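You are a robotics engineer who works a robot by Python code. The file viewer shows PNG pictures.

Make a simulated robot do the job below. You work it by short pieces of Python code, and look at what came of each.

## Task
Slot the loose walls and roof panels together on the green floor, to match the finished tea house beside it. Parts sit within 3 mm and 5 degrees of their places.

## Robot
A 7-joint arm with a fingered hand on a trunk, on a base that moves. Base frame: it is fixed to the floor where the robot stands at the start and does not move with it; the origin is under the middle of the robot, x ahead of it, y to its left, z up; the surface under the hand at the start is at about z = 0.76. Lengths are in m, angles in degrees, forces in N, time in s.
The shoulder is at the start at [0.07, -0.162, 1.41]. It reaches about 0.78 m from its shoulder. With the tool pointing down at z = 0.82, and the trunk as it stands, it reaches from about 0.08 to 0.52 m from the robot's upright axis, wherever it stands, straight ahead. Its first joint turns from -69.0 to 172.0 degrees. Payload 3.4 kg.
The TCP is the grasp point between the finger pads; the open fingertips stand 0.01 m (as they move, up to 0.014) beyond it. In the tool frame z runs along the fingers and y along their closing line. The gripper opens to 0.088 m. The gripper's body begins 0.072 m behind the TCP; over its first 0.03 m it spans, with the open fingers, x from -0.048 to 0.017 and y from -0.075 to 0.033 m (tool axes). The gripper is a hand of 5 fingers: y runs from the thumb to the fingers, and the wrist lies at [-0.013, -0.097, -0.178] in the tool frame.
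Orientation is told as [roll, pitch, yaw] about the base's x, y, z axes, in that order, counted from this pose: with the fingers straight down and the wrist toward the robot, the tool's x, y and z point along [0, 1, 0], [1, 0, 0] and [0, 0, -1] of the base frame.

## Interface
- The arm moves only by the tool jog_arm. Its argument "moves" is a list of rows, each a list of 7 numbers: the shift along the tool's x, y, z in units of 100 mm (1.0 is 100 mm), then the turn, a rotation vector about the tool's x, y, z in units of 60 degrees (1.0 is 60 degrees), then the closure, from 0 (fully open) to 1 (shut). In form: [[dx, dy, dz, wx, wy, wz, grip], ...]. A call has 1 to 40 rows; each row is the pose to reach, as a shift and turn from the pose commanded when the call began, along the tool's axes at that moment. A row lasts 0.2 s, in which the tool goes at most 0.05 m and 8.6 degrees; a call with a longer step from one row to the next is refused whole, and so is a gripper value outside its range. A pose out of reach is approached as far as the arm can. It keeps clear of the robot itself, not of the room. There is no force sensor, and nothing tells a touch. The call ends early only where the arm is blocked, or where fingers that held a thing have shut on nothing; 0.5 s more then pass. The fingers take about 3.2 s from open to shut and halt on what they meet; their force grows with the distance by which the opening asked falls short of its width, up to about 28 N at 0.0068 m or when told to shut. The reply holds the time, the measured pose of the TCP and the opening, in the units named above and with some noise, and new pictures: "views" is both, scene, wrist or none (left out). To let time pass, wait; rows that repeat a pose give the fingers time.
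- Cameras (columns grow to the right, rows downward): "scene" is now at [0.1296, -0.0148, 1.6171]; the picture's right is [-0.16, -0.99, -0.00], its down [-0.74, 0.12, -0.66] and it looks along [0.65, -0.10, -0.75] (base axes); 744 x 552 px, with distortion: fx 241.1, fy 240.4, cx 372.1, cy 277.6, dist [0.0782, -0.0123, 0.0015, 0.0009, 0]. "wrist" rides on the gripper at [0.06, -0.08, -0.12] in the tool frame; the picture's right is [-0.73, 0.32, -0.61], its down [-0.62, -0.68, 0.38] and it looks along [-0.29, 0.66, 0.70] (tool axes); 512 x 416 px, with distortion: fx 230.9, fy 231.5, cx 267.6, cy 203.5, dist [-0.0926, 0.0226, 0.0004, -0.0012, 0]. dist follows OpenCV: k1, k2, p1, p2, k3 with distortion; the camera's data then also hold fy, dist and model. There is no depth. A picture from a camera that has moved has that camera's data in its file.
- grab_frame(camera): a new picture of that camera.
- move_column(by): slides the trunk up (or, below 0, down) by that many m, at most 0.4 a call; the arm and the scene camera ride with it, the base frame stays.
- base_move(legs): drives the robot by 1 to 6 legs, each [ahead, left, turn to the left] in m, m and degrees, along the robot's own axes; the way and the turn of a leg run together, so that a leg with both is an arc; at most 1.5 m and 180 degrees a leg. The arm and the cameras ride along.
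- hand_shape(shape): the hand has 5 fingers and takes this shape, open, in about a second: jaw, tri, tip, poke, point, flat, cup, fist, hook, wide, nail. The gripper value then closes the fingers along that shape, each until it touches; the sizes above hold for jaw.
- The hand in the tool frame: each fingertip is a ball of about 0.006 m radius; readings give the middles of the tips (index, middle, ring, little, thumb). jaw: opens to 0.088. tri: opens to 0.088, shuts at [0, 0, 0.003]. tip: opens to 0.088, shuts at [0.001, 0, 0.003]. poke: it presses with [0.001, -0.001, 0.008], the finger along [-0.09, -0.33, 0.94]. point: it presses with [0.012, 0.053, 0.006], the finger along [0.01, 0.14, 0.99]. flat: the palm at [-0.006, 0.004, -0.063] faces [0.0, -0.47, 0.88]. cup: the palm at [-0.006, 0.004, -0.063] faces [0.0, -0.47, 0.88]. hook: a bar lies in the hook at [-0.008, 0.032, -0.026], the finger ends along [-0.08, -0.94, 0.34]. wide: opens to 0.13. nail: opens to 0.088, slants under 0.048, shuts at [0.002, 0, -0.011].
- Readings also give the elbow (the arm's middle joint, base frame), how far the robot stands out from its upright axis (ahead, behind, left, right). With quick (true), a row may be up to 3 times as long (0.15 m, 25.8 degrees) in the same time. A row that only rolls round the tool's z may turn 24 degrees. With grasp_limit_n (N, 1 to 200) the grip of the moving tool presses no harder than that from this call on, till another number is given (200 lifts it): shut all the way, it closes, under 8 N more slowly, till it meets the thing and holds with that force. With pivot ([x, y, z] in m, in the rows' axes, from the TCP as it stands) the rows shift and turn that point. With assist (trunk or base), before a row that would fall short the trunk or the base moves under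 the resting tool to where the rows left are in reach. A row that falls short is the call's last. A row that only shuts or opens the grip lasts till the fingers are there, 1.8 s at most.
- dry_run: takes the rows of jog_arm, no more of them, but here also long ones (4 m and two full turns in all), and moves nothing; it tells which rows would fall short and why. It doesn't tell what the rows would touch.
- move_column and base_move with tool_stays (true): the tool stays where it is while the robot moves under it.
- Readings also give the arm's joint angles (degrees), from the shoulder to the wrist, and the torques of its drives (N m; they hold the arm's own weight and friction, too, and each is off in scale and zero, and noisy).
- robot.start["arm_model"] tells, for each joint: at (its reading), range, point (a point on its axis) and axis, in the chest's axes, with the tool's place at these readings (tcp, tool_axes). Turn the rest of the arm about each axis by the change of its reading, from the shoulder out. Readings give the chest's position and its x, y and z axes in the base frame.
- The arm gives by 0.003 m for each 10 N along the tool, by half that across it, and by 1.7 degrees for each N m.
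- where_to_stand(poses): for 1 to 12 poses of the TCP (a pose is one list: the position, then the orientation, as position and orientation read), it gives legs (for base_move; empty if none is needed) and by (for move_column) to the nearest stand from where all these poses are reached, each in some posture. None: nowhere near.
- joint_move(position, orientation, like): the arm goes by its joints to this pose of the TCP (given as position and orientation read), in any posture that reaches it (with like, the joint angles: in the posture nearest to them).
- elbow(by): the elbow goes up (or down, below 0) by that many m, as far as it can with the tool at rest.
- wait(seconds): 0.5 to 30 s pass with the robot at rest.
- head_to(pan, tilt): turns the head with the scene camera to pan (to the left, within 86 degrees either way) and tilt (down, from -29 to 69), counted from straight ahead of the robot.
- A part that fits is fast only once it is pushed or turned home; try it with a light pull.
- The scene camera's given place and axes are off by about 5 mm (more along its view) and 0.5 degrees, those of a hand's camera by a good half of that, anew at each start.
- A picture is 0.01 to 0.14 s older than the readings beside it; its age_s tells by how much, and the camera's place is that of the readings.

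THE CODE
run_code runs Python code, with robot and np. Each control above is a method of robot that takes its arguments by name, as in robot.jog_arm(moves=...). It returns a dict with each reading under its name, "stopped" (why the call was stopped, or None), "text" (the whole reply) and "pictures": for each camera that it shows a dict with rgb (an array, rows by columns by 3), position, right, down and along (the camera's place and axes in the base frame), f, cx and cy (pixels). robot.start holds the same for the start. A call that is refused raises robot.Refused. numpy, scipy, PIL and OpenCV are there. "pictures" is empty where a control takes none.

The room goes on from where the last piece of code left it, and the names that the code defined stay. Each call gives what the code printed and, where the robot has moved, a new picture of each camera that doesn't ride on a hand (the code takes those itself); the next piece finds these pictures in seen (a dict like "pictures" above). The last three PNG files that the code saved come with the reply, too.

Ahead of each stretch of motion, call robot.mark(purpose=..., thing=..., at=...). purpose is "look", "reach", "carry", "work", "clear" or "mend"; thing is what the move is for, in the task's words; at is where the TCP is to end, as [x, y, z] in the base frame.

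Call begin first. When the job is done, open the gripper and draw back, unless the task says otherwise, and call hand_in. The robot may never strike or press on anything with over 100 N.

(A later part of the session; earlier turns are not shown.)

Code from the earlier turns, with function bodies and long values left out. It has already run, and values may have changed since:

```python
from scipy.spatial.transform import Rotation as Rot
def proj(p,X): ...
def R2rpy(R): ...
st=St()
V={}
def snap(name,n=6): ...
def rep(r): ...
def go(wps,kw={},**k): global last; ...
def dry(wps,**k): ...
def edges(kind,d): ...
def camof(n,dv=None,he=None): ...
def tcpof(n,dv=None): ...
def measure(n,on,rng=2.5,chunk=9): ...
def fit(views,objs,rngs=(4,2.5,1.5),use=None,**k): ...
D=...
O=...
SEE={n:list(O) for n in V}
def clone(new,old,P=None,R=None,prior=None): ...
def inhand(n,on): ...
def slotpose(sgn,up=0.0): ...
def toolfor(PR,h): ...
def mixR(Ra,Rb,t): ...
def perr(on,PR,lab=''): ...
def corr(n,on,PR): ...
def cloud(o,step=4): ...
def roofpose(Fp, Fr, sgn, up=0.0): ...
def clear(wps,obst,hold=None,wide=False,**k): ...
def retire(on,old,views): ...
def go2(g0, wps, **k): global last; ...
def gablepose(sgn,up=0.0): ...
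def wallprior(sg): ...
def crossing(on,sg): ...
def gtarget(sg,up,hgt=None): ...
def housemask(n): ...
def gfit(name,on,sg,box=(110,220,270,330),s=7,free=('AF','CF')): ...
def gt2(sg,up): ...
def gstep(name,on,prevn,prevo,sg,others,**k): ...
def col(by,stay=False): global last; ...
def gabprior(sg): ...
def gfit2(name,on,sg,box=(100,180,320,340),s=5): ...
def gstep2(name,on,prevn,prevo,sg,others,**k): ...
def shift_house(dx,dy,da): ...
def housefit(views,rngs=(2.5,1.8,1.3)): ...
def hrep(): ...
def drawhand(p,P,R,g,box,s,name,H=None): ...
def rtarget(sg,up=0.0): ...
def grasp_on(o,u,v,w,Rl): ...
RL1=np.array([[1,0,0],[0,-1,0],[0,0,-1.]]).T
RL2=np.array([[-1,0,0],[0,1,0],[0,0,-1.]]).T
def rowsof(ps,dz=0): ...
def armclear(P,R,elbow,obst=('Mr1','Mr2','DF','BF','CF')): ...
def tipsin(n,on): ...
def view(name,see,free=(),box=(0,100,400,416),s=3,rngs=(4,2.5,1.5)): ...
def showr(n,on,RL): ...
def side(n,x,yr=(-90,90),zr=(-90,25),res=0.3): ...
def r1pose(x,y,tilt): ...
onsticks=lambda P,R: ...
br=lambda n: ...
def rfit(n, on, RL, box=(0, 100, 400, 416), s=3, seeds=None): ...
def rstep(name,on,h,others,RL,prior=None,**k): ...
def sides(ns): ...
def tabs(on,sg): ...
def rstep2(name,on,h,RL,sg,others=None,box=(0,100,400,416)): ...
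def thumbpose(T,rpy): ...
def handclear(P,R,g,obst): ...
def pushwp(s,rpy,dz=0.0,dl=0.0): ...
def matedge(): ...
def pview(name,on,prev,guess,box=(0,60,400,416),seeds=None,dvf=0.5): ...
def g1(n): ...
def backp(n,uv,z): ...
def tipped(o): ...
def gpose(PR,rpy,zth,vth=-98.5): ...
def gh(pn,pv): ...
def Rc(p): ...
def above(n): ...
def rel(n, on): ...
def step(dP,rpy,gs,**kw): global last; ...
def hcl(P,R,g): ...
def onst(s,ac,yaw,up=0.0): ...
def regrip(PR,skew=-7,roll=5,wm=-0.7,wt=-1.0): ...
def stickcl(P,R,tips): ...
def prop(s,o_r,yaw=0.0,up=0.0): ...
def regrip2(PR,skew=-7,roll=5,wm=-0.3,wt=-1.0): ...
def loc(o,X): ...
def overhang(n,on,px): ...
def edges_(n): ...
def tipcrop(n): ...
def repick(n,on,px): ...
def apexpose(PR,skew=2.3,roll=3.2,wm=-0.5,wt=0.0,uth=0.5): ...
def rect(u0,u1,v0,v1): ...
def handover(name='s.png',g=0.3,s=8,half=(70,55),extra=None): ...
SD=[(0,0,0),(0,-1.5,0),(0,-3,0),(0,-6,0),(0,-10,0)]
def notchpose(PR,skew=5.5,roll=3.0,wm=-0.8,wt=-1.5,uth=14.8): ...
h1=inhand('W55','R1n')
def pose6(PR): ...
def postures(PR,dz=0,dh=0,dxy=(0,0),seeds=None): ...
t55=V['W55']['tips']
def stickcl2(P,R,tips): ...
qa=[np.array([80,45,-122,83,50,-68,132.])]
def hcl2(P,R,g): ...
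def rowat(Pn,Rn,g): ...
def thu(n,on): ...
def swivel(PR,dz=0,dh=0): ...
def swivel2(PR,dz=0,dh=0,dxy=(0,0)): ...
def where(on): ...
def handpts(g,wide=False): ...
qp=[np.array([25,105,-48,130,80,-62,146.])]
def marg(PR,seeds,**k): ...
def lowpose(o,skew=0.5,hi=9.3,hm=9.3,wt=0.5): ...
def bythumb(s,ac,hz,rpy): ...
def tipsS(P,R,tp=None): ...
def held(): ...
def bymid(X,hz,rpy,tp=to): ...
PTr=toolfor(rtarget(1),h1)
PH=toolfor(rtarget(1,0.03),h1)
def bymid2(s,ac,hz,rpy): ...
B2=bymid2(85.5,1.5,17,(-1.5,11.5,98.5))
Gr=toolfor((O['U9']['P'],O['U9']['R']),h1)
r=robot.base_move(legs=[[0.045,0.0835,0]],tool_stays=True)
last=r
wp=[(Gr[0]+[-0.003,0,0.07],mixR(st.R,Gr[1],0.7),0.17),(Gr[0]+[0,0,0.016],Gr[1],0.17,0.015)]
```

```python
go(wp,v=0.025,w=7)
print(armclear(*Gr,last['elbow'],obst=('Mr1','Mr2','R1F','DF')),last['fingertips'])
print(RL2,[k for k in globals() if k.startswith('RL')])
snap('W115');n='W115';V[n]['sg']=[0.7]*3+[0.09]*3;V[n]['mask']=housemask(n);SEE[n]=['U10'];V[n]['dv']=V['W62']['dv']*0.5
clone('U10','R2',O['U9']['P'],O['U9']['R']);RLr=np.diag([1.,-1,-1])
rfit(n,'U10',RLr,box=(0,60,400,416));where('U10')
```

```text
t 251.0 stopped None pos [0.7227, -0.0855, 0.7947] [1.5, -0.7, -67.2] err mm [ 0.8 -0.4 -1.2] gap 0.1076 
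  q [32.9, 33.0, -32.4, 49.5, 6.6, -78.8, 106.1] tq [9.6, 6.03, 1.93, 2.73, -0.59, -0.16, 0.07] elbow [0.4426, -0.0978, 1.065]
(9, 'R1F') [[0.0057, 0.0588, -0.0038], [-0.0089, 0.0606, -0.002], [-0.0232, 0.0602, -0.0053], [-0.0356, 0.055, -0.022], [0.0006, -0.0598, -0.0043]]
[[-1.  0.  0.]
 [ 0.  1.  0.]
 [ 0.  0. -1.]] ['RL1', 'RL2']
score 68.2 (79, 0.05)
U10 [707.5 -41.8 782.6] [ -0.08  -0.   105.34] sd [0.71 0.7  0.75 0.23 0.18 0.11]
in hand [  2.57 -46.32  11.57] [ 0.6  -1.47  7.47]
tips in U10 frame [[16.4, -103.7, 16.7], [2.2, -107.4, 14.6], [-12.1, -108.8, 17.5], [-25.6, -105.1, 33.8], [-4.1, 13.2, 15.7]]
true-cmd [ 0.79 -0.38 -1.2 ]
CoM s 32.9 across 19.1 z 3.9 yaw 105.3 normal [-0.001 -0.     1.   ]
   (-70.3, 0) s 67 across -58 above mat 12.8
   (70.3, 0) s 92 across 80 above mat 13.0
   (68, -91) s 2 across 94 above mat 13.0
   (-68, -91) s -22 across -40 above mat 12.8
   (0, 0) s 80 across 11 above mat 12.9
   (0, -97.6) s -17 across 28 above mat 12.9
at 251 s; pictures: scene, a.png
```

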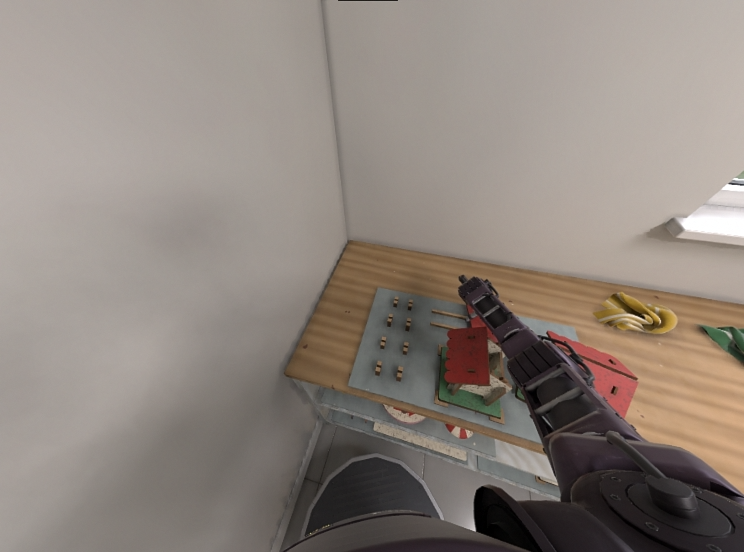

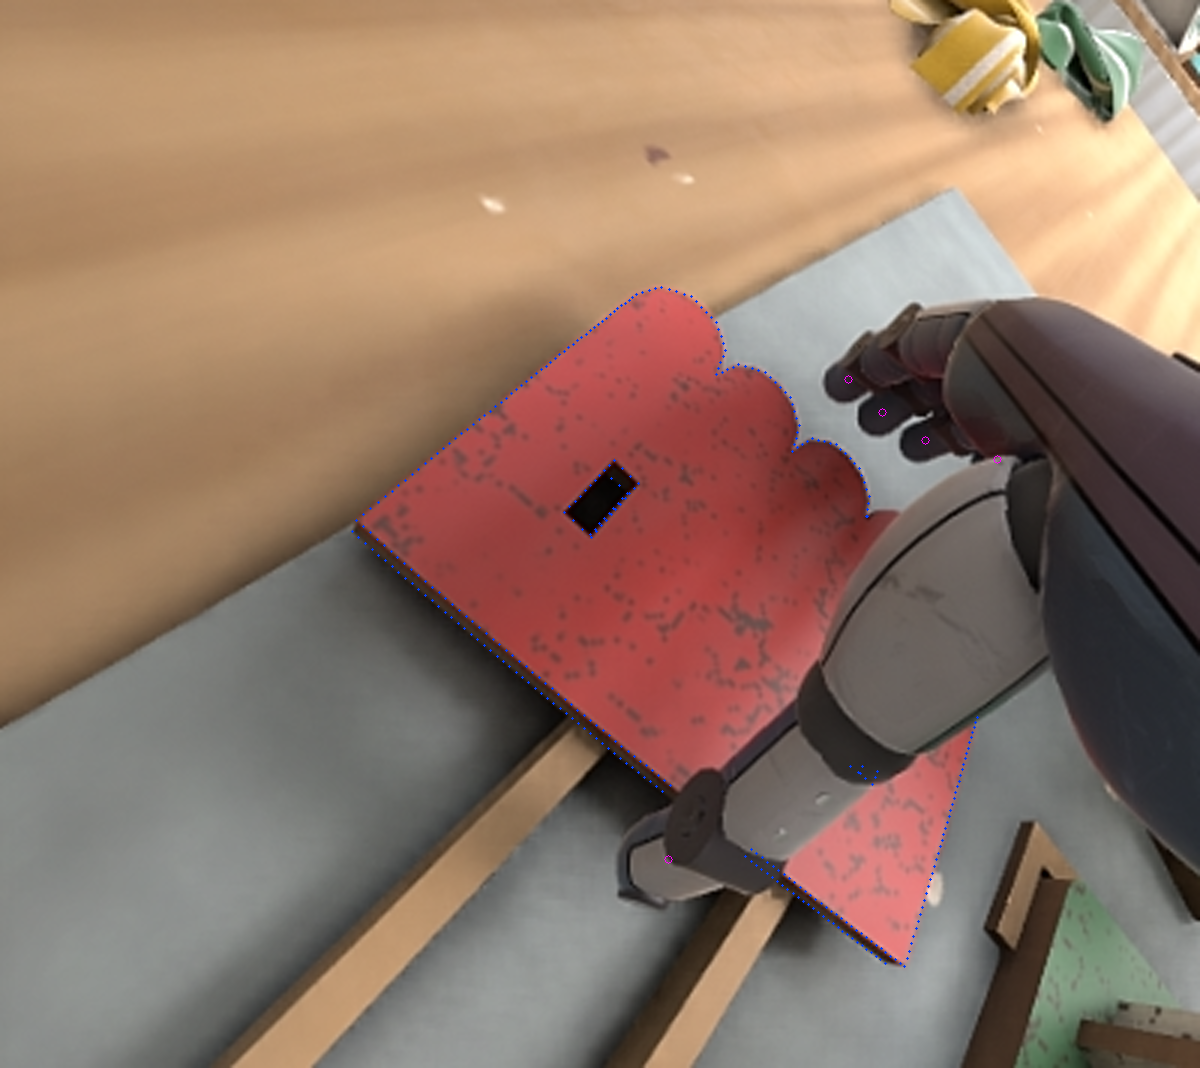

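```python
r=robot.elbow(by=0.065);last=r;rep(r);print(r['text'][-300:])
print(armclear(*Gr,last['elbow'],obst=('Mr1','Mr2','R1F','DF')))
def pv2(name,on,guess,seeds=None,box=(0,100,400,416)):
    snap(name);V[name]['sg']=[0.7]*3+[0.09]*3;V[name]['mask']=housemask(name);SEE[name]=[on];V[name]['dv']=V['W62']['dv']*0.5
    clone(on,'R2',*guess(name));rfit(name,on,RL1,box=box,seeds=seeds)
print(RL1)
pv2('W116','U11',lambda n:(O['U10']['P'],O['U10']['R']),seeds=SD);where('U11')
G=toolfor((O['U11']['P'],O['U11']['R']),h1);Pt,Rt=tcpof('W116');print((G[0]-Pt)*1000,Rot.from_matrix(G[1]@Rt.T).as_rotvec(degrees=True))
print(loc(O['U11'],G[0]+t55@G[1].T).tolist())
for n in ['W49','W50','W51','W52','W53','W54','W55','W56']:
    if n in V:
        on=SEE[n][0];p,r_=inhand(n,on);print(n,on,(p*1000).round(1),Rot.from_matrix(r_@RL1).as_rotvec(degrees=True).round(1),((V[n]['tips']-p)@r_*1000).round(1)[[0,1,2,4]].tolist(),round(tcpof(n)[0][2],4))
```

```text
t 252.7 stopped None pos [0.7222, -0.0867, 0.7938] [1.5, -0.7, -67.8] err mm [ 0.3 -1.6 -2.1] gap 0.1076 
  q [53.4, 41.8, -90.8, 49.0, 45.6, -69.2, 126.5] tq [11.51, 4.76, 2.41, -0.19, -0.36, -0.35, 0.01] elbow [0.4881, -0.1039, 1.129]
9, 1.129]
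trunk travel left (down, up): [-0.766, 0.174]
robot x, y, heading: [0.0844, 0.0603, 29.3]
stands out: [0.572, 0.261, 0.261, 0.515]
chest position: [0.085, 0.0611, 1.2787]
chest axes: [[0.8713, 0.4907, -0.0008], [-0.4907, 0.8713, 0.0021], [0.0017, -0.0014, 1.0]]
head pan, tilt: [-9.2, 49.0]
(26, 'R1F')
[[ 1.  0.  0.]
 [ 0. -1.  0.]
 [ 0.  0. -1.]]
score 70.3 (83, 0.06)
U11 [706.5 -41.8 782.1] [ -0.04  -0.01 105.28] sd [0.71 0.7  0.75 0.23 0.18 0.11]
in hand [  2.14 -47.6   11.16] [ 0.62 -1.5   6.93]
tips in U11 frame [[16.0, -105.1, 16.4], [1.7, -108.6, 14.2], [-12.6, -109.9, 17.1], [-26.0, -106.1, 33.5], [-3.4, 12.1, 15.3]]
true-cmd [ 0.29 -1.58 -2.1 ]
CoM s 32.9 across 18.1 z 3.4 yaw 105.3 normal [-0.001 -0.     1.   ]
   (-70.3, 0) s 67 across -59 above mat 12.3
   (70.3, 0) s 92 across 79 above mat 12.4
   (68, -91) s 2 across 93 above mat 12.4
   (-68, -91) s -22 across -41 above mat 12.3
   (0, 0) s 80 across 10 above mat 12.4
   (0, -97.6) s -16 across 27 above mat 12.4
[ -0.7078   0.0086 -13.2537] [ 0.0915 -0.2772  0.0555]
[[13.9, -97.0, -3.3], [0.6, -101.3, -3.0], [-14.2, -96.0, -1.9], [-27.2, -95.5, 11.9], [-4.1, 5.6, -1.8]]
W49 R1h [  3.3 -48.8   2.8] [-0.3 -0.6  6.5] [[13.3, -97.2, -0.7], [-2.1, -100.6, 0.6], [-15.2, -95.5, 0.7], [-4.1, 5.0, 2.2]] 0.784
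W50 R1i [  1.8 -54.8  15.3] [0.1 0.  6.8] [[13.6, -89.5, 9.4], [-0.2, -99.5, 13.5], [-13.2, -100.8, 14.5], [0.4, -18.6, 10.9]] 0.7976
W51 R1j [  2.8 -51.6  -2.7] [0.8 0.2 7.5] [[16.1, -108.0, 1.6], [3.0, -113.6, 2.3], [-10.7, -114.5, 4.6], [-4.5, 7.9, 1.2]] 0.7797
W52 R1k [  3.9 -47.5  -3.2] [0.8 0.1 7.4] [[13.8, -97.4, -4.2], [0.5, -101.7, -3.5], [-14.2, -96.5, -1.9], [-3.1, 4.9, -3.7]] 0.7792
W53 R1l [  3.4 -47.4  -2.4] [ 0.7 -1.7  7. ] [[13.9, -97.2, -3.6], [0.6, -101.5, -3.3], [-14.2, -96.3, -2.1], [-4.3, 5.3, -2.2]] 0.7932
W54 R1m [  3.3 -47.1  -2. ] [ 0.6 -1.9  7. ] [[13.9, -97.0, -3.3], [0.6, -101.3, -3.1], [-14.2, -96.0, -1.9], [-4.2, 5.6, -1.8]] 0.942
W55 R1n [  3.2 -47.2  -2.1] [ 0.6 -1.8  7. ] [[13.9, -97.0, -3.3], [0.6, -101.3, -3.0], [-14.2, -96.0, -1.9], [-4.1, 5.6, -1.8]] 0.9255
W56 R1o [  3.2 -47.1  -2. ] [ 0.6 -1.9  7. ] [[13.9, -97.0, -3.2], [0.6, -101.3, -3.1], [-14.2, -96.0, -1.9], [-4.2, 5.6, -1.8]] 0.9216
at 253 s; pictures: scene, a.png
```

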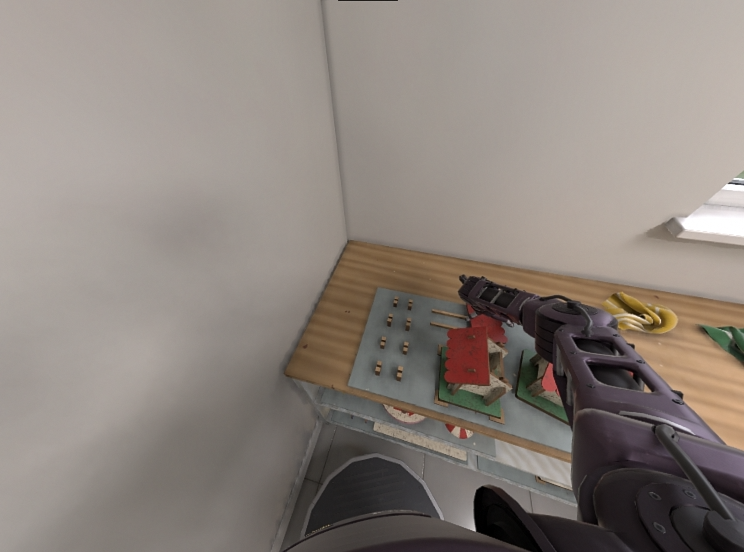

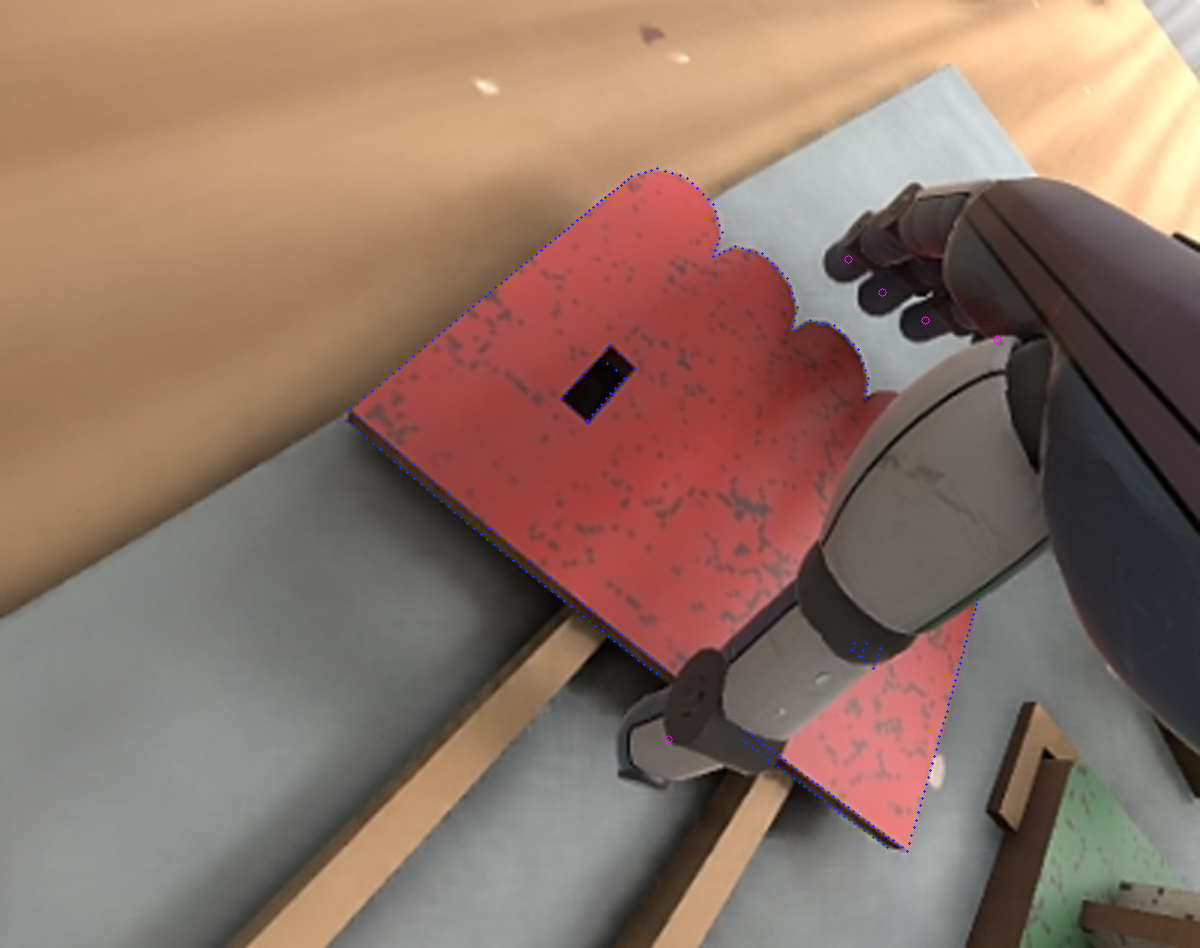

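```python
h52=inhand('W52','R1k')
hT=(np.array([3.6,-47.5,-2.9])/1000,Rot.from_rotvec([0.9,-0.4,7.3],degrees=True).as_matrix()@RL1)
G=toolfor((O['U11']['P'],O['U11']['R']),hT);print(loc(O['U11'],G[0]+V['W52']['tips']@G[1].T).tolist())
Pn=st.P+(G[0]-Pt)+np.array([0,-0.5,-0.7])/1000;Rn=G[1]@Rt.T@st.R;print(Pn,R2rpy(Rn))
robot.mark(purpose='reach',thing='second roof panel',at=G[0].tolist())
go([(Pn,Rn,0.17)],v=0.005)
pv2('W117','U12',lambda n:(O['U11']['P'],O['U11']['R']),seeds=SD);where('U12')
G=toolfor((O['U12']['P'],O['U12']['R']),hT);Pt,Rt=tcpof('W117');print((G[0]-Pt)*1000,Rot.from_matrix(G[1]@Rt.T).as_rotvec(degrees=True))
print(loc(O['U12'],Pt+V['W52']['tips']@Rt.T).tolist(),armclear(*G,last['elbow'],obst=('R1F','DF')))
```

```text
[[14.0, -97.4, -3.8], [0.8, -101.7, -3.2], [-14.0, -96.5, -1.7], [-26.8, -96.0, 12.3], [-2.7, 4.9, -3.5]]
[ 0.7212 -0.086   0.7814] [  0.4178  -0.9067 -67.2053]
t 253.5 stopped None pos [0.7216, -0.0862, 0.7802] [0.2, -0.8, -67.2] err mm [ 0.4 -0.2 -1.2] gap 0.1076 
  q [52.1, 38.8, -90.4, 43.0, 46.1, -67.1, 123.7] tq [10.71, 4.47, 2.11, -0.35, -0.47, -0.21, 0.05] elbow [0.4837, -0.0953, 1.1204]
score 69.5 (82, 0.05)
U12 [706.7 -40.7 781.6] [  0.12  -0.03 105.35] sd [0.71 0.7  0.74 0.23 0.15 0.11]
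in hand [  3.91 -47.67  -2.07] [ 0.82 -0.37  7.45]
tips in U12 frame [[15.6, -105.3, 3.3], [1.3, -109.0, 1.4], [-12.9, -110.4, 4.7], [-26.0, -106.6, 21.2], [-4.9, 11.6, 2.0]]
true-cmd [ 0.43 -0.18 -1.15]
CoM s 34.0 across 18.4 z 2.9 yaw 105.3 normal [0.002 0.    1.   ]
   (-70.3, 0) s 68 across -59 above mat 12.0
   (70.3, 0) s 93 across 79 above mat 11.7
   (68, -91) s 3 across 93 above mat 11.7
   (-68, -91) s -21 across -41 above mat 12.0
   (0, 0) s 81 across 10 above mat 11.9
   (0, -97.6) s -15 across 27 above mat 11.8
[ 0.113   0.2223 -0.7618] [-0.0658 -0.0527 -0.1544]
[[14.0, -97.5, -3.1], [0.7, -101.9, -2.6], [-14.1, -96.7, -1.0], [-26.8, -96.3, 13.1], [-3.0, 4.7, -2.7]] (26, 'R1F')
at 254 s; pictures: scene, a.png
```

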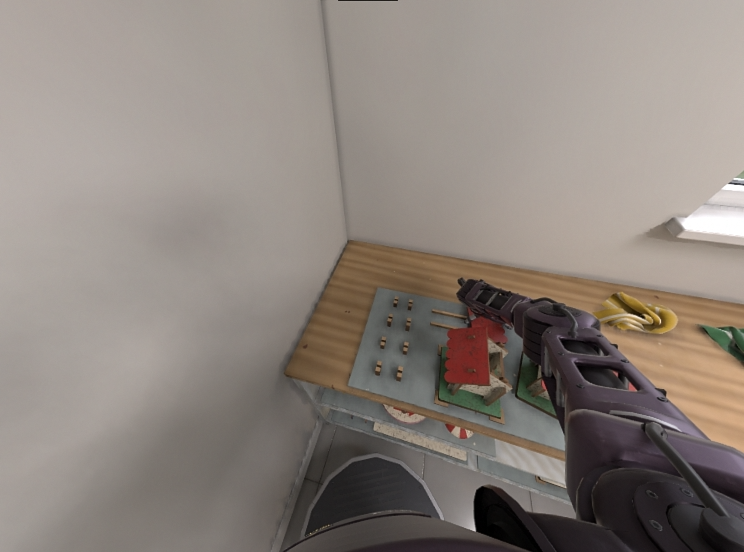

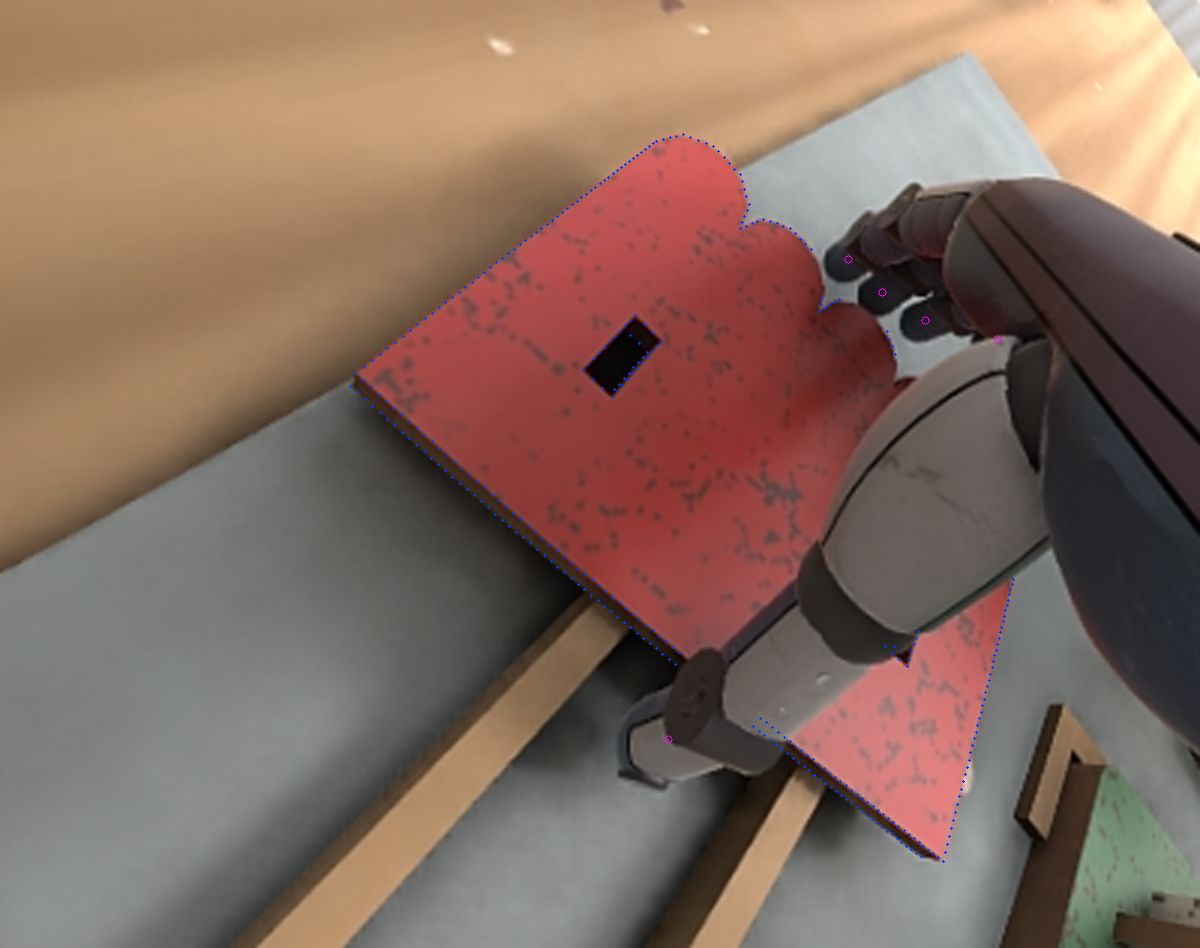

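```python
step([0,0,-1.0],None,[0.24]+[0.40]*6,grasp_limit_n=3)
pv2('W118','U13',lambda n:(O['U12']['P'],O['U12']['R']),seeds=[(0,0,0),(1.5,0,0),(0,1.5,0)]);where('U13')
print(V['W52']['tips'].tolist())
```

```text
t 255.7 stopped None pos [0.7232, -0.0884, 0.7786] [0.4, -0.9, -67.2] err mm [ 2.  -2.4 -1.8] gap 0.0961 
  q [52.0, 38.2, -90.3, 41.7, 46.1, -66.5, 123.2] tq [10.95, 4.88, 2.08, -0.52, -0.47, -0.33, 0.07] elbow [0.4848, -0.0876, 1.1168]
[[0.0055, 0.0546, 0.0002], [-0.0085, 0.055, 0.0012], [-0.0228, 0.0491, 0.0001], [-0.0357, 0.047, -0.0158], [-0.0003, -0.0522, -0.0003]]
score 26.1 (34, 0.07)
U13 [708.  -40.2 782.2] [ -0.22  -0.09 104.82] sd [0.72 0.72 0.77 0.3  0.26 0.15]
in hand [  4.65 -50.26  -4.38] [ 0.94 -0.24  7.99]
tips in U13 frame [[15.4, -103.8, -2.8], [1.6, -106.1, -3.9], [-13.4, -102.3, -2.9], [-26.5, -101.7, 12.9], [-5.1, 1.2, -4.1]]
true-cmd [ 2.03 -2.38 -1.75]
CoM s 34.3 across 19.3 z 3.4 yaw 104.8 normal [-0.003 -0.002  1.   ]
   (-70.3, 0) s 69 across -58 above mat 12.2
   (70.3, 0) s 93 across 81 above mat 12.8
   (68, -91) s 3 across 94 above mat 12.6
   (-68, -91) s -20 across -40 above mat 12.1
   (0, 0) s 81 across 11 above mat 12.5
   (0, -97.6) s -15 across 28 above mat 12.3
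[[0.0051, 0.0508, 0.0025], [-0.0086, 0.0534, 0.0019], [-0.0226, 0.0464, 0.0002], [-0.0351, 0.0445, -0.014], [0.0015, -0.0528, 0.0005]]
at 256 s; pictures: scene, a.png
```

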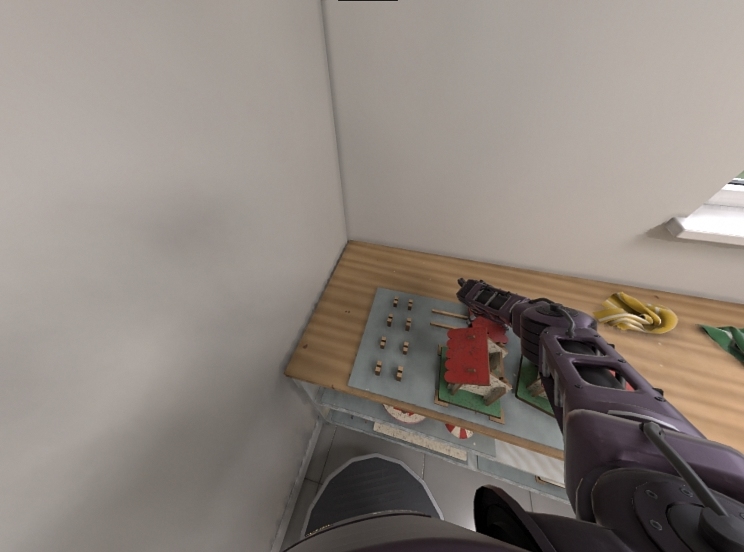

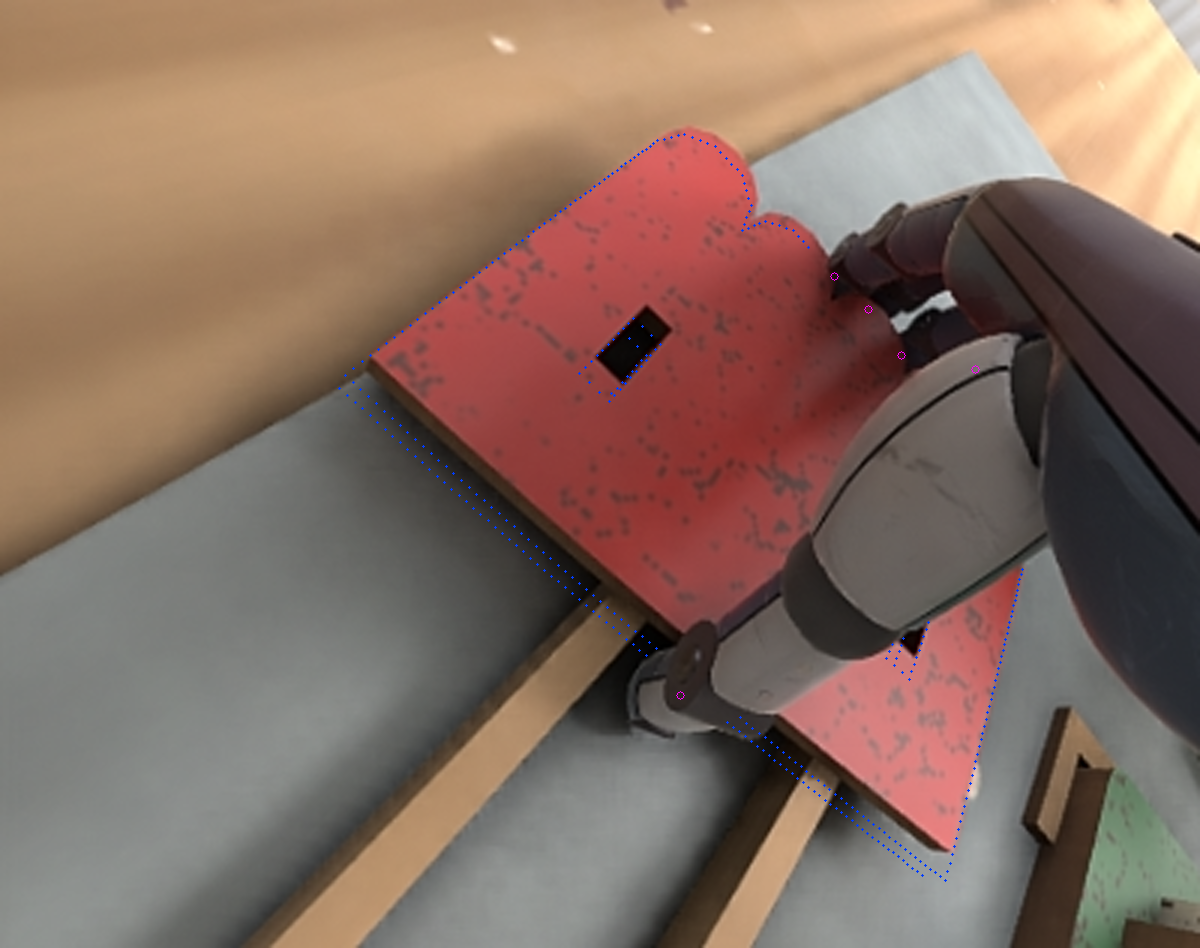

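```python
rfit('W118','U13',RL1,seeds=[(-4,0,0),(-5,0,0),(-3,0,0),(-4,0,1),(-4,0,-1)]);where('U13')
print(tipsS(*tcpof('W118'),np.array(last['fingertips'])))
tipcrop('W118')
```

```text
score 71.3 (82, 0.04)
U13 [709.2 -44.8 782. ] [ -0.08   0.02 104.86] sd [0.71 0.7  0.74 0.22 0.15 0.11]
in hand [  4.02 -45.54  -4.09] [ 0.85 -0.39  7.94]
tips in U13 frame [[15.3, -99.0, -2.7], [1.5, -101.4, -3.8], [-13.5, -97.5, -2.9], [-26.6, -97.0, 12.9], [-5.2, 5.9, -3.9]]
true-cmd [ 2.03 -2.38 -1.75]
CoM s 29.7 across 20.2 z 3.3 yaw 104.9 normal [-0.001 -0.     1.   ]
   (-70.3, 0) s 65 across -57 above mat 12.2
   (70.3, 0) s 88 across 82 above mat 12.4
   (68, -91) s -2 across 94 above mat 12.4
   (-68, -91) s -25 across -40 above mat 12.2
   (0, 0) s 76 across 12 above mat 12.3
   (0, -97.6) s -20 across 29 above mat 12.3
[[-18.7  43.9  12.6]
 [-23.3  30.7  11.5]
 [-22.   15.3  12.4]
 [-23.7   2.2  28.2]
 [ 81.4   6.1  11.4]]
at 256 s; pictures: a.png, b.png
```

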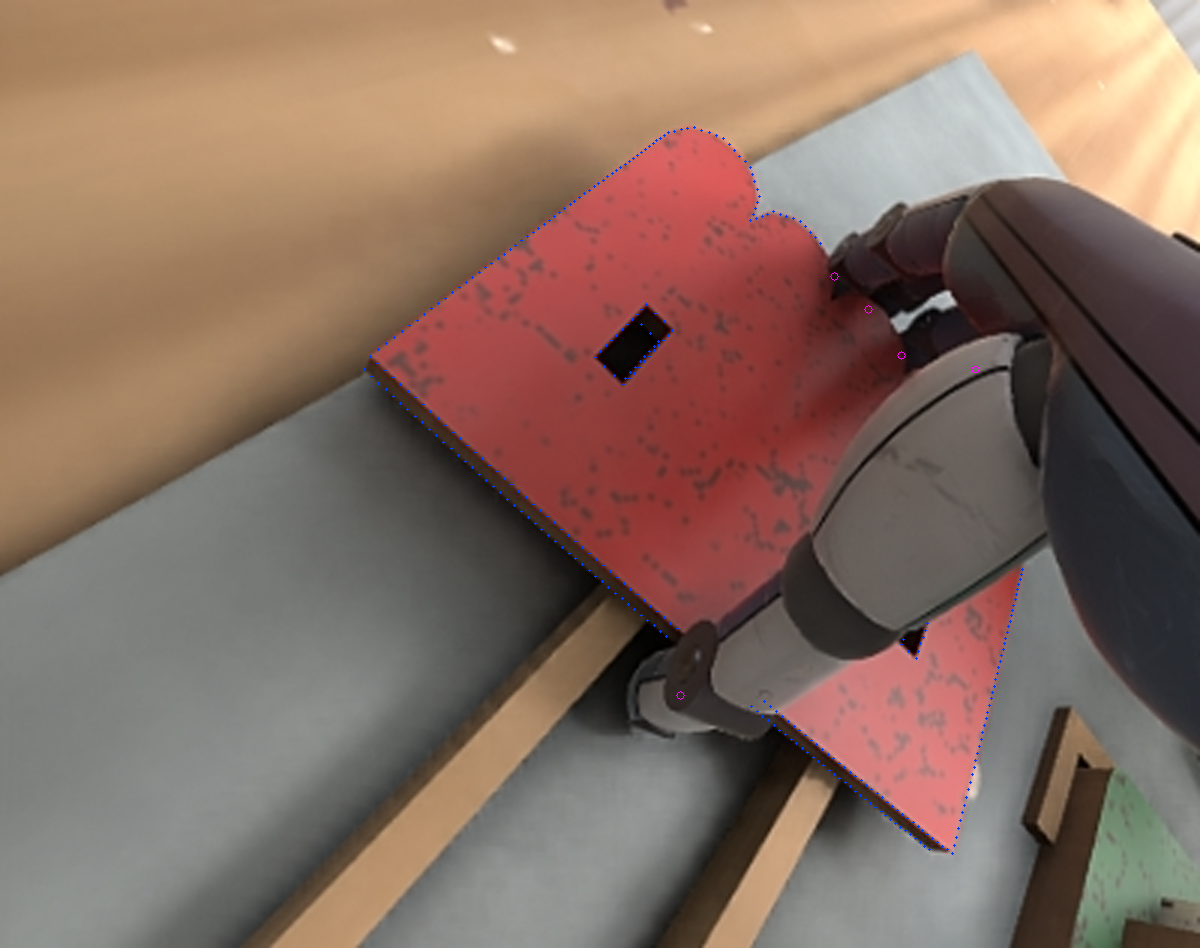

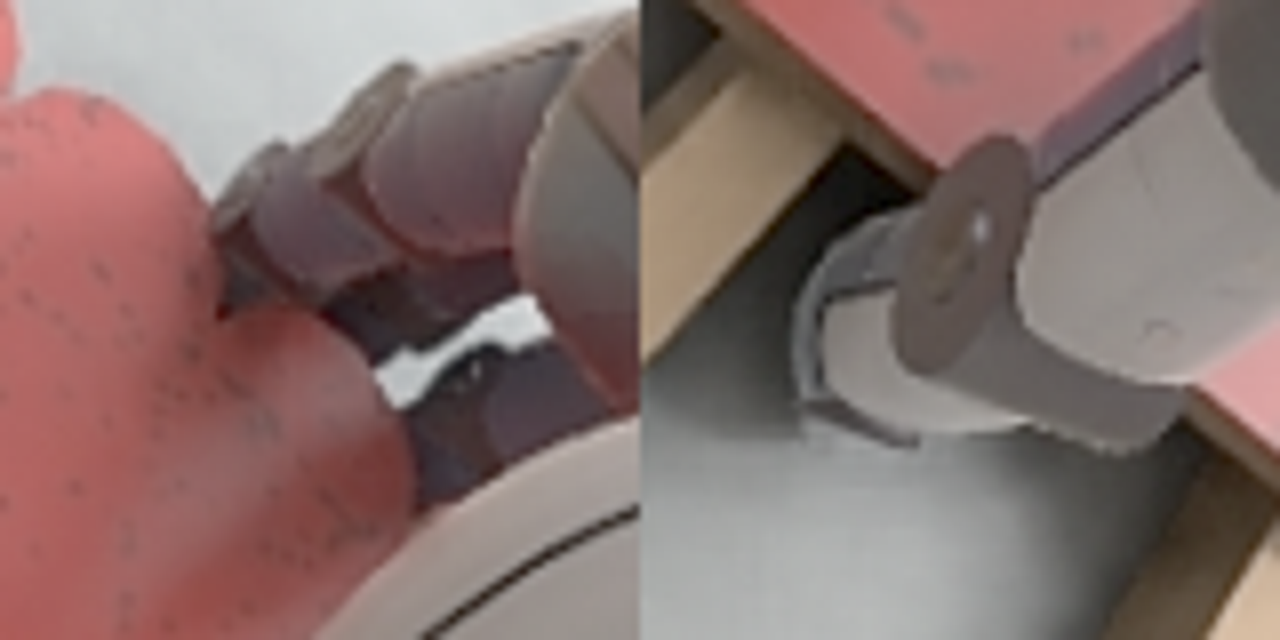

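```python
robot.mark(purpose='carry',thing='second roof panel',at=PTr[0].tolist())
rows=[rowat(st.P+[0,0,z/1000],st.R,0.40) for z in(0.2,0.5,1,2,3.5,5.5,8,10,11.5,12)]
last=robot.jog_arm(moves=rows);st.P=st.P+[0,0,0.012];rep(last);print(last['fingertips'])
pv2('W119','U14',gh('U13','W118'),seeds=SD);where('U14')
```

```text
t 257.9 stopped None pos [0.7218, -0.0873, 0.7906] [0.4, -0.9, -67.2] err mm [ 0.6 -1.3 -1.8] gap 0.0959 
  q [53.0, 41.0, -90.1, 47.4, 45.5, -69.4, 124.6] tq [11.6, 4.97, 2.51, -0.3, -0.49, -0.4, 0.08] elbow [0.4864, -0.1034, 1.1266]
[[0.0049, 0.0531, 0.0004], [-0.0085, 0.055, 0.0012], [-0.0228, 0.0491, 0.0001], [-0.0357, 0.047, -0.0158], [-0.0008, -0.0522, 0.0004]]
score 30.1 (68, 0.29)
U14 [707.9 -44.6 793.5] [  3.17   0.09 104.67] sd [0.71 0.71 0.75 0.28 0.17 0.11]
in hand [  3.74 -44.74  -3.55] [ 1.01 -3.64  8.11]
tips in U14 frame [[15.1, -96.7, -1.7], [2.2, -100.5, -3.3], [-12.8, -96.7, -3.2], [-26.9, -96.2, 11.8], [-5.3, 6.7, -4.4]]
true-cmd [ 0.63 -1.28 -1.75]
CoM s 30.0 across 18.7 z 14.8 yaw 104.7 normal [0.053 0.016 0.998]
   (-70.3, 0) s 65 across -59 above mat 27.6
   (70.3, 0) s 88 across 80 above mat 19.9
   (68, -91) s -2 across 93 above mat 20.1
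   (-68, -91) s -24 across -41 above mat 27.7
   (0, 0) s 77 across 11 above mat 23.8
   (0, -97.6) s -20 across 27 above mat 23.9
at 258 s; pictures: scene, a.png
```

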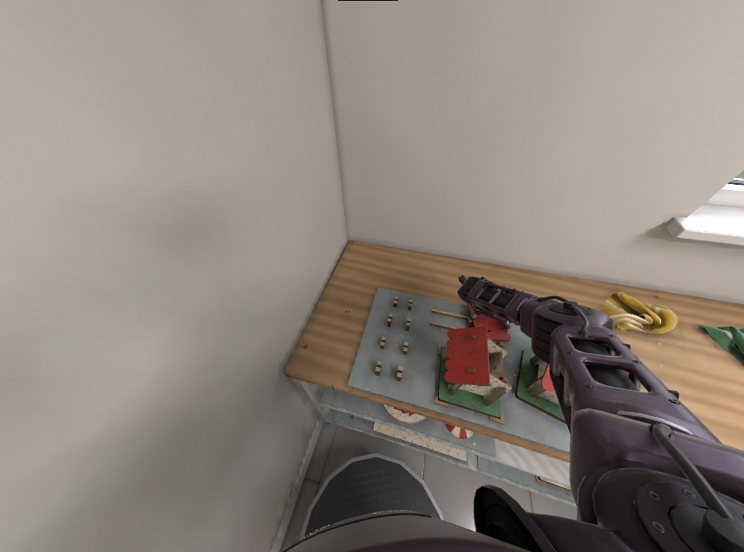

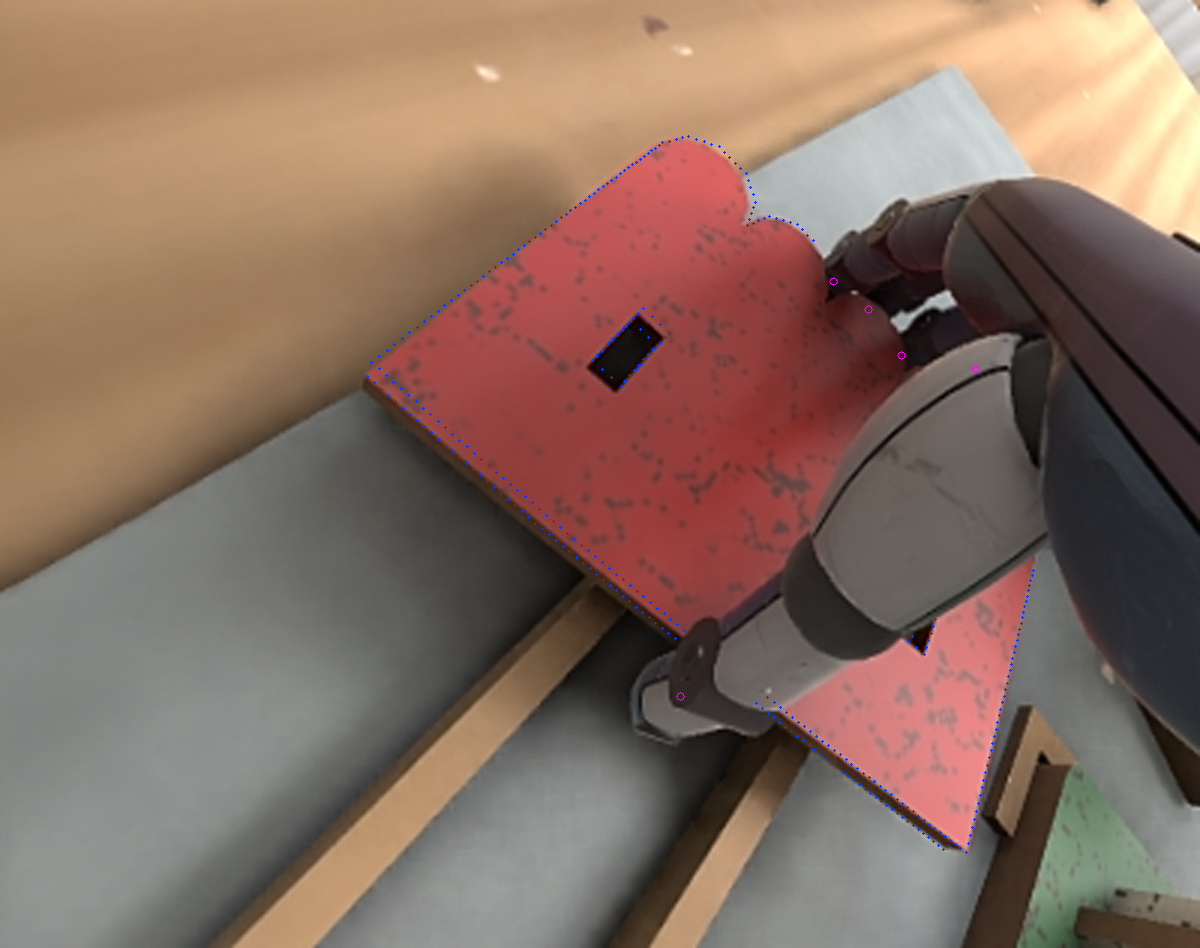

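```python
def rfit2(n,on,box=(0,100,400,416)):
    P0,R0_=O[on]['P'].copy(),O[on]['R'].copy();best=None
    for ry in(0,-2,2,-4):
      for rz in(0,-1,1):
        for dv_ in (0,1.5):
          O[on]['P']=P0+R0_[:,1]*dv_/1000;O[on]['R']=R0_@Rot.from_rotvec([0,ry,rz],degrees=True).as_matrix()
          fit([n],[on],rngs=(3,2,1.3),use=[on],fixviews=True);M=np.array(measure(n,on,1.3))
          if not len(M): continue
          E=edges('roof',D)[M[:,0].astype(int)];X=(E[:,0]+M[:,1:2]*(E[:,1]-E[:,0]))@O[on]['R'].T+O[on]['P'];r=((proj(camof(n),X)-M[:,2:4])*M[:,4:6]).sum(1);sc=(M[:,6]*np.exp(-(r/0.35)**2)).sum()
          if best is None or sc>best[0]: best=(sc,O[on]['P'],O[on]['R'])
    O[on]['P'],O[on]['R']=best[1:];rfit(n,on,RL1,box=box,seeds=[(0,0,0)])
rfit2('W119','U14');where('U14')
last=robot.wait(seconds=2);rep(last);print(last['fingertips'])
pv2('W120','U15',gh('U14','W119'),seeds=[(0,0,0)]);rfit2('W120','U15')
```

```text
score 78.2 (91, 0.06)
U14 [707.1 -44.1 792.5] [  3.61   0.77 105.59] sd [0.71 0.7  0.73 0.21 0.15 0.11]
in hand [  3.21 -45.46  -2.64] [ 0.33 -4.11  7.2 ]
tips in U14 frame [[14.2, -97.6, -1.9], [1.2, -101.1, -3.6], [-13.7, -97.1, -3.6], [-27.9, -96.6, 11.3], [-4.6, 6.2, -3.4]]
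true-cmd [ 0.63 -1.28 -1.75]
CoM s 30.7 across 18.7 z 14.5 yaw 105.6 normal [0.057 0.03  0.998]
   (-70.3, 0) s 65 across -59 above mat 27.3
   (70.3, 0) s 90 across 79 above mat 18.4
   (68, -91) s -0 across 93 above mat 19.8
   (-68, -91) s -24 across -40 above mat 28.3
   (0, 0) s 77 across 10 above mat 22.8
   (0, -97.6) s -19 across 28 above mat 24.1
t 259.9 stopped None pos [0.7217, -0.0872, 0.7905] [0.4, -0.9, -67.2] err mm [ 0.5 -1.2 -1.9] gap 0.0964 
  q [53.0, 41.0, -90.1, 47.4, 45.6, -69.4, 124.6] tq [11.35, 4.52, 2.51, -0.51, -0.46, -0.31, 0.06] elbow [0.4864, -0.1034, 1.1266]
[[0.0049, 0.0531, 0.0004], [-0.0085, 0.055, 0.0012], [-0.0228, 0.0491, 0.0001], [-0.0357, 0.047, -0.0158], [-0.0006, -0.0522, 0.0001]]
score 78.1 (89, 0.04)
U15 [707.5 -43.6 793.6] [  5.53  -0.05 105.19] sd [0.71 0.7  0.73 0.21 0.15 0.11]
in hand [  3.86 -45.65  -3.77] [ 1.28 -5.98  7.57]
tips in U15 frame [[14.3, -97.8, -1.2], [1.4, -101.5, -3.3], [-13.5, -97.5, -3.8], [-28.2, -96.9, 10.6], [-4.8, 5.8, -4.5]]
true-cmd [ 0.53 -1.18 -1.85]
score 78.1 (89, 0.04)
U15 [707.5 -43.6 793.6] [  5.53  -0.05 105.19] sd [0.71 0.7  0.73 0.21 0.15 0.11]
in hand [  3.86 -45.65  -3.77] [ 1.28 -5.98  7.57]
tips in U15 frame [[14.3, -97.8, -1.2], [1.4, -101.5, -3.3], [-13.5, -97.5, -3.8], [-28.2, -96.9, 10.6], [-4.8, 5.8, -4.5]]
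true-cmd [ 0.53 -1.18 -1.85]
at 260 s; pictures: scene, a.png
```

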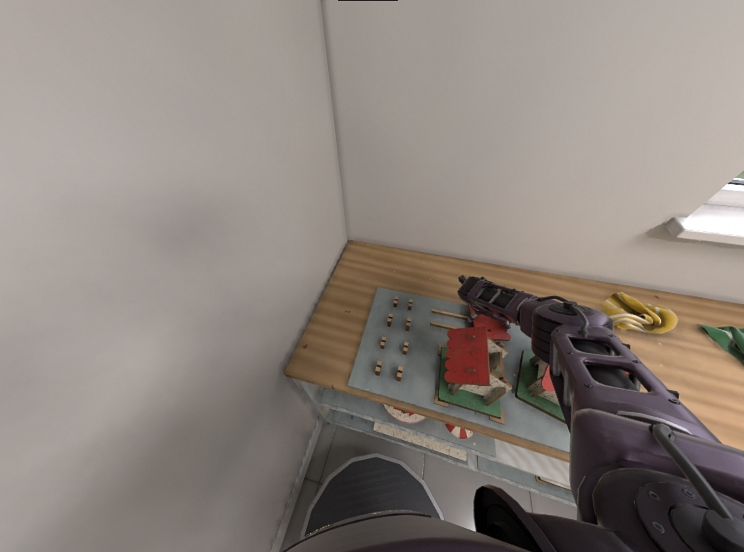

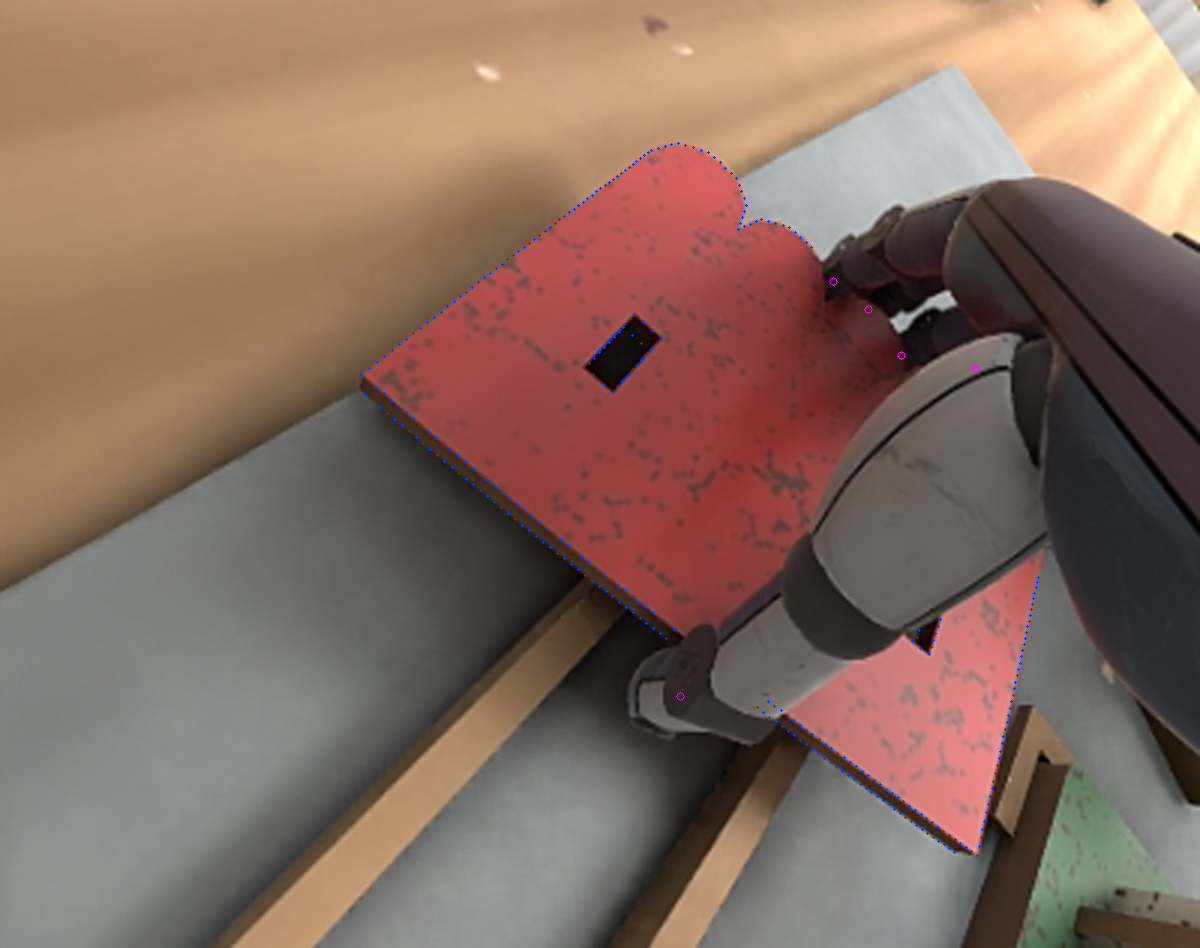

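```python
step([0,0,0],None,[0.40]*5,grasp_limit_n=4)
pv2('W121','U16',gh('U15','W120'),seeds=[(0,0,0)]);rfit2('W121','U16')
```

```text
t 261.0 stopped None pos [0.7217, -0.0872, 0.7905] [0.4, -0.9, -67.2] err mm [ 0.5 -1.2 -1.9] gap 0.0971 
  q [53.0, 41.0, -90.1, 47.4, 45.6, -69.4, 124.6] tq [11.13, 4.36, 2.49, -0.51, -0.5, -0.31, 0.06] elbow [0.4864, -0.1034, 1.1266]
[[0.0048, 0.0517, 0.0002], [-0.0085, 0.055, 0.0012], [-0.0228, 0.0491, 0.0001], [-0.0357, 0.047, -0.0158], [-0.0008, -0.0501, -0.0001]]
score 77.9 (91, 0.04)
U16 [707.6 -44.3 793. ] [  4.06   0.53 105.33] sd [0.71 0.7  0.73 0.21 0.15 0.11]
in hand [  3.64 -45.02  -3.21] [ 0.61 -4.55  7.46]
tips in U16 frame [[13.9, -95.8, -1.8], [1.3, -100.8, -3.8], [-13.7, -96.8, -3.9], [-28.0, -96.3, 10.9], [-4.8, 4.4, -3.5]]
true-cmd [ 0.53 -1.18 -1.85]
score 77.9 (91, 0.04)
U16 [707.6 -44.3 793. ] [  4.06   0.53 105.33] sd [0.71 0.7  0.73 0.21 0.15 0.11]
in hand [  3.64 -45.02  -3.21] [ 0.61 -4.55  7.46]
tips in U16 frame [[13.9, -95.8, -1.8], [1.3, -100.8, -3.8], [-13.7, -96.8, -3.9], [-28.0, -96.3, 10.9], [-4.8, 4.4, -3.5]]
true-cmd [ 0.53 -1.18 -1.85]
at 261 s; pictures: scene, a.png
```

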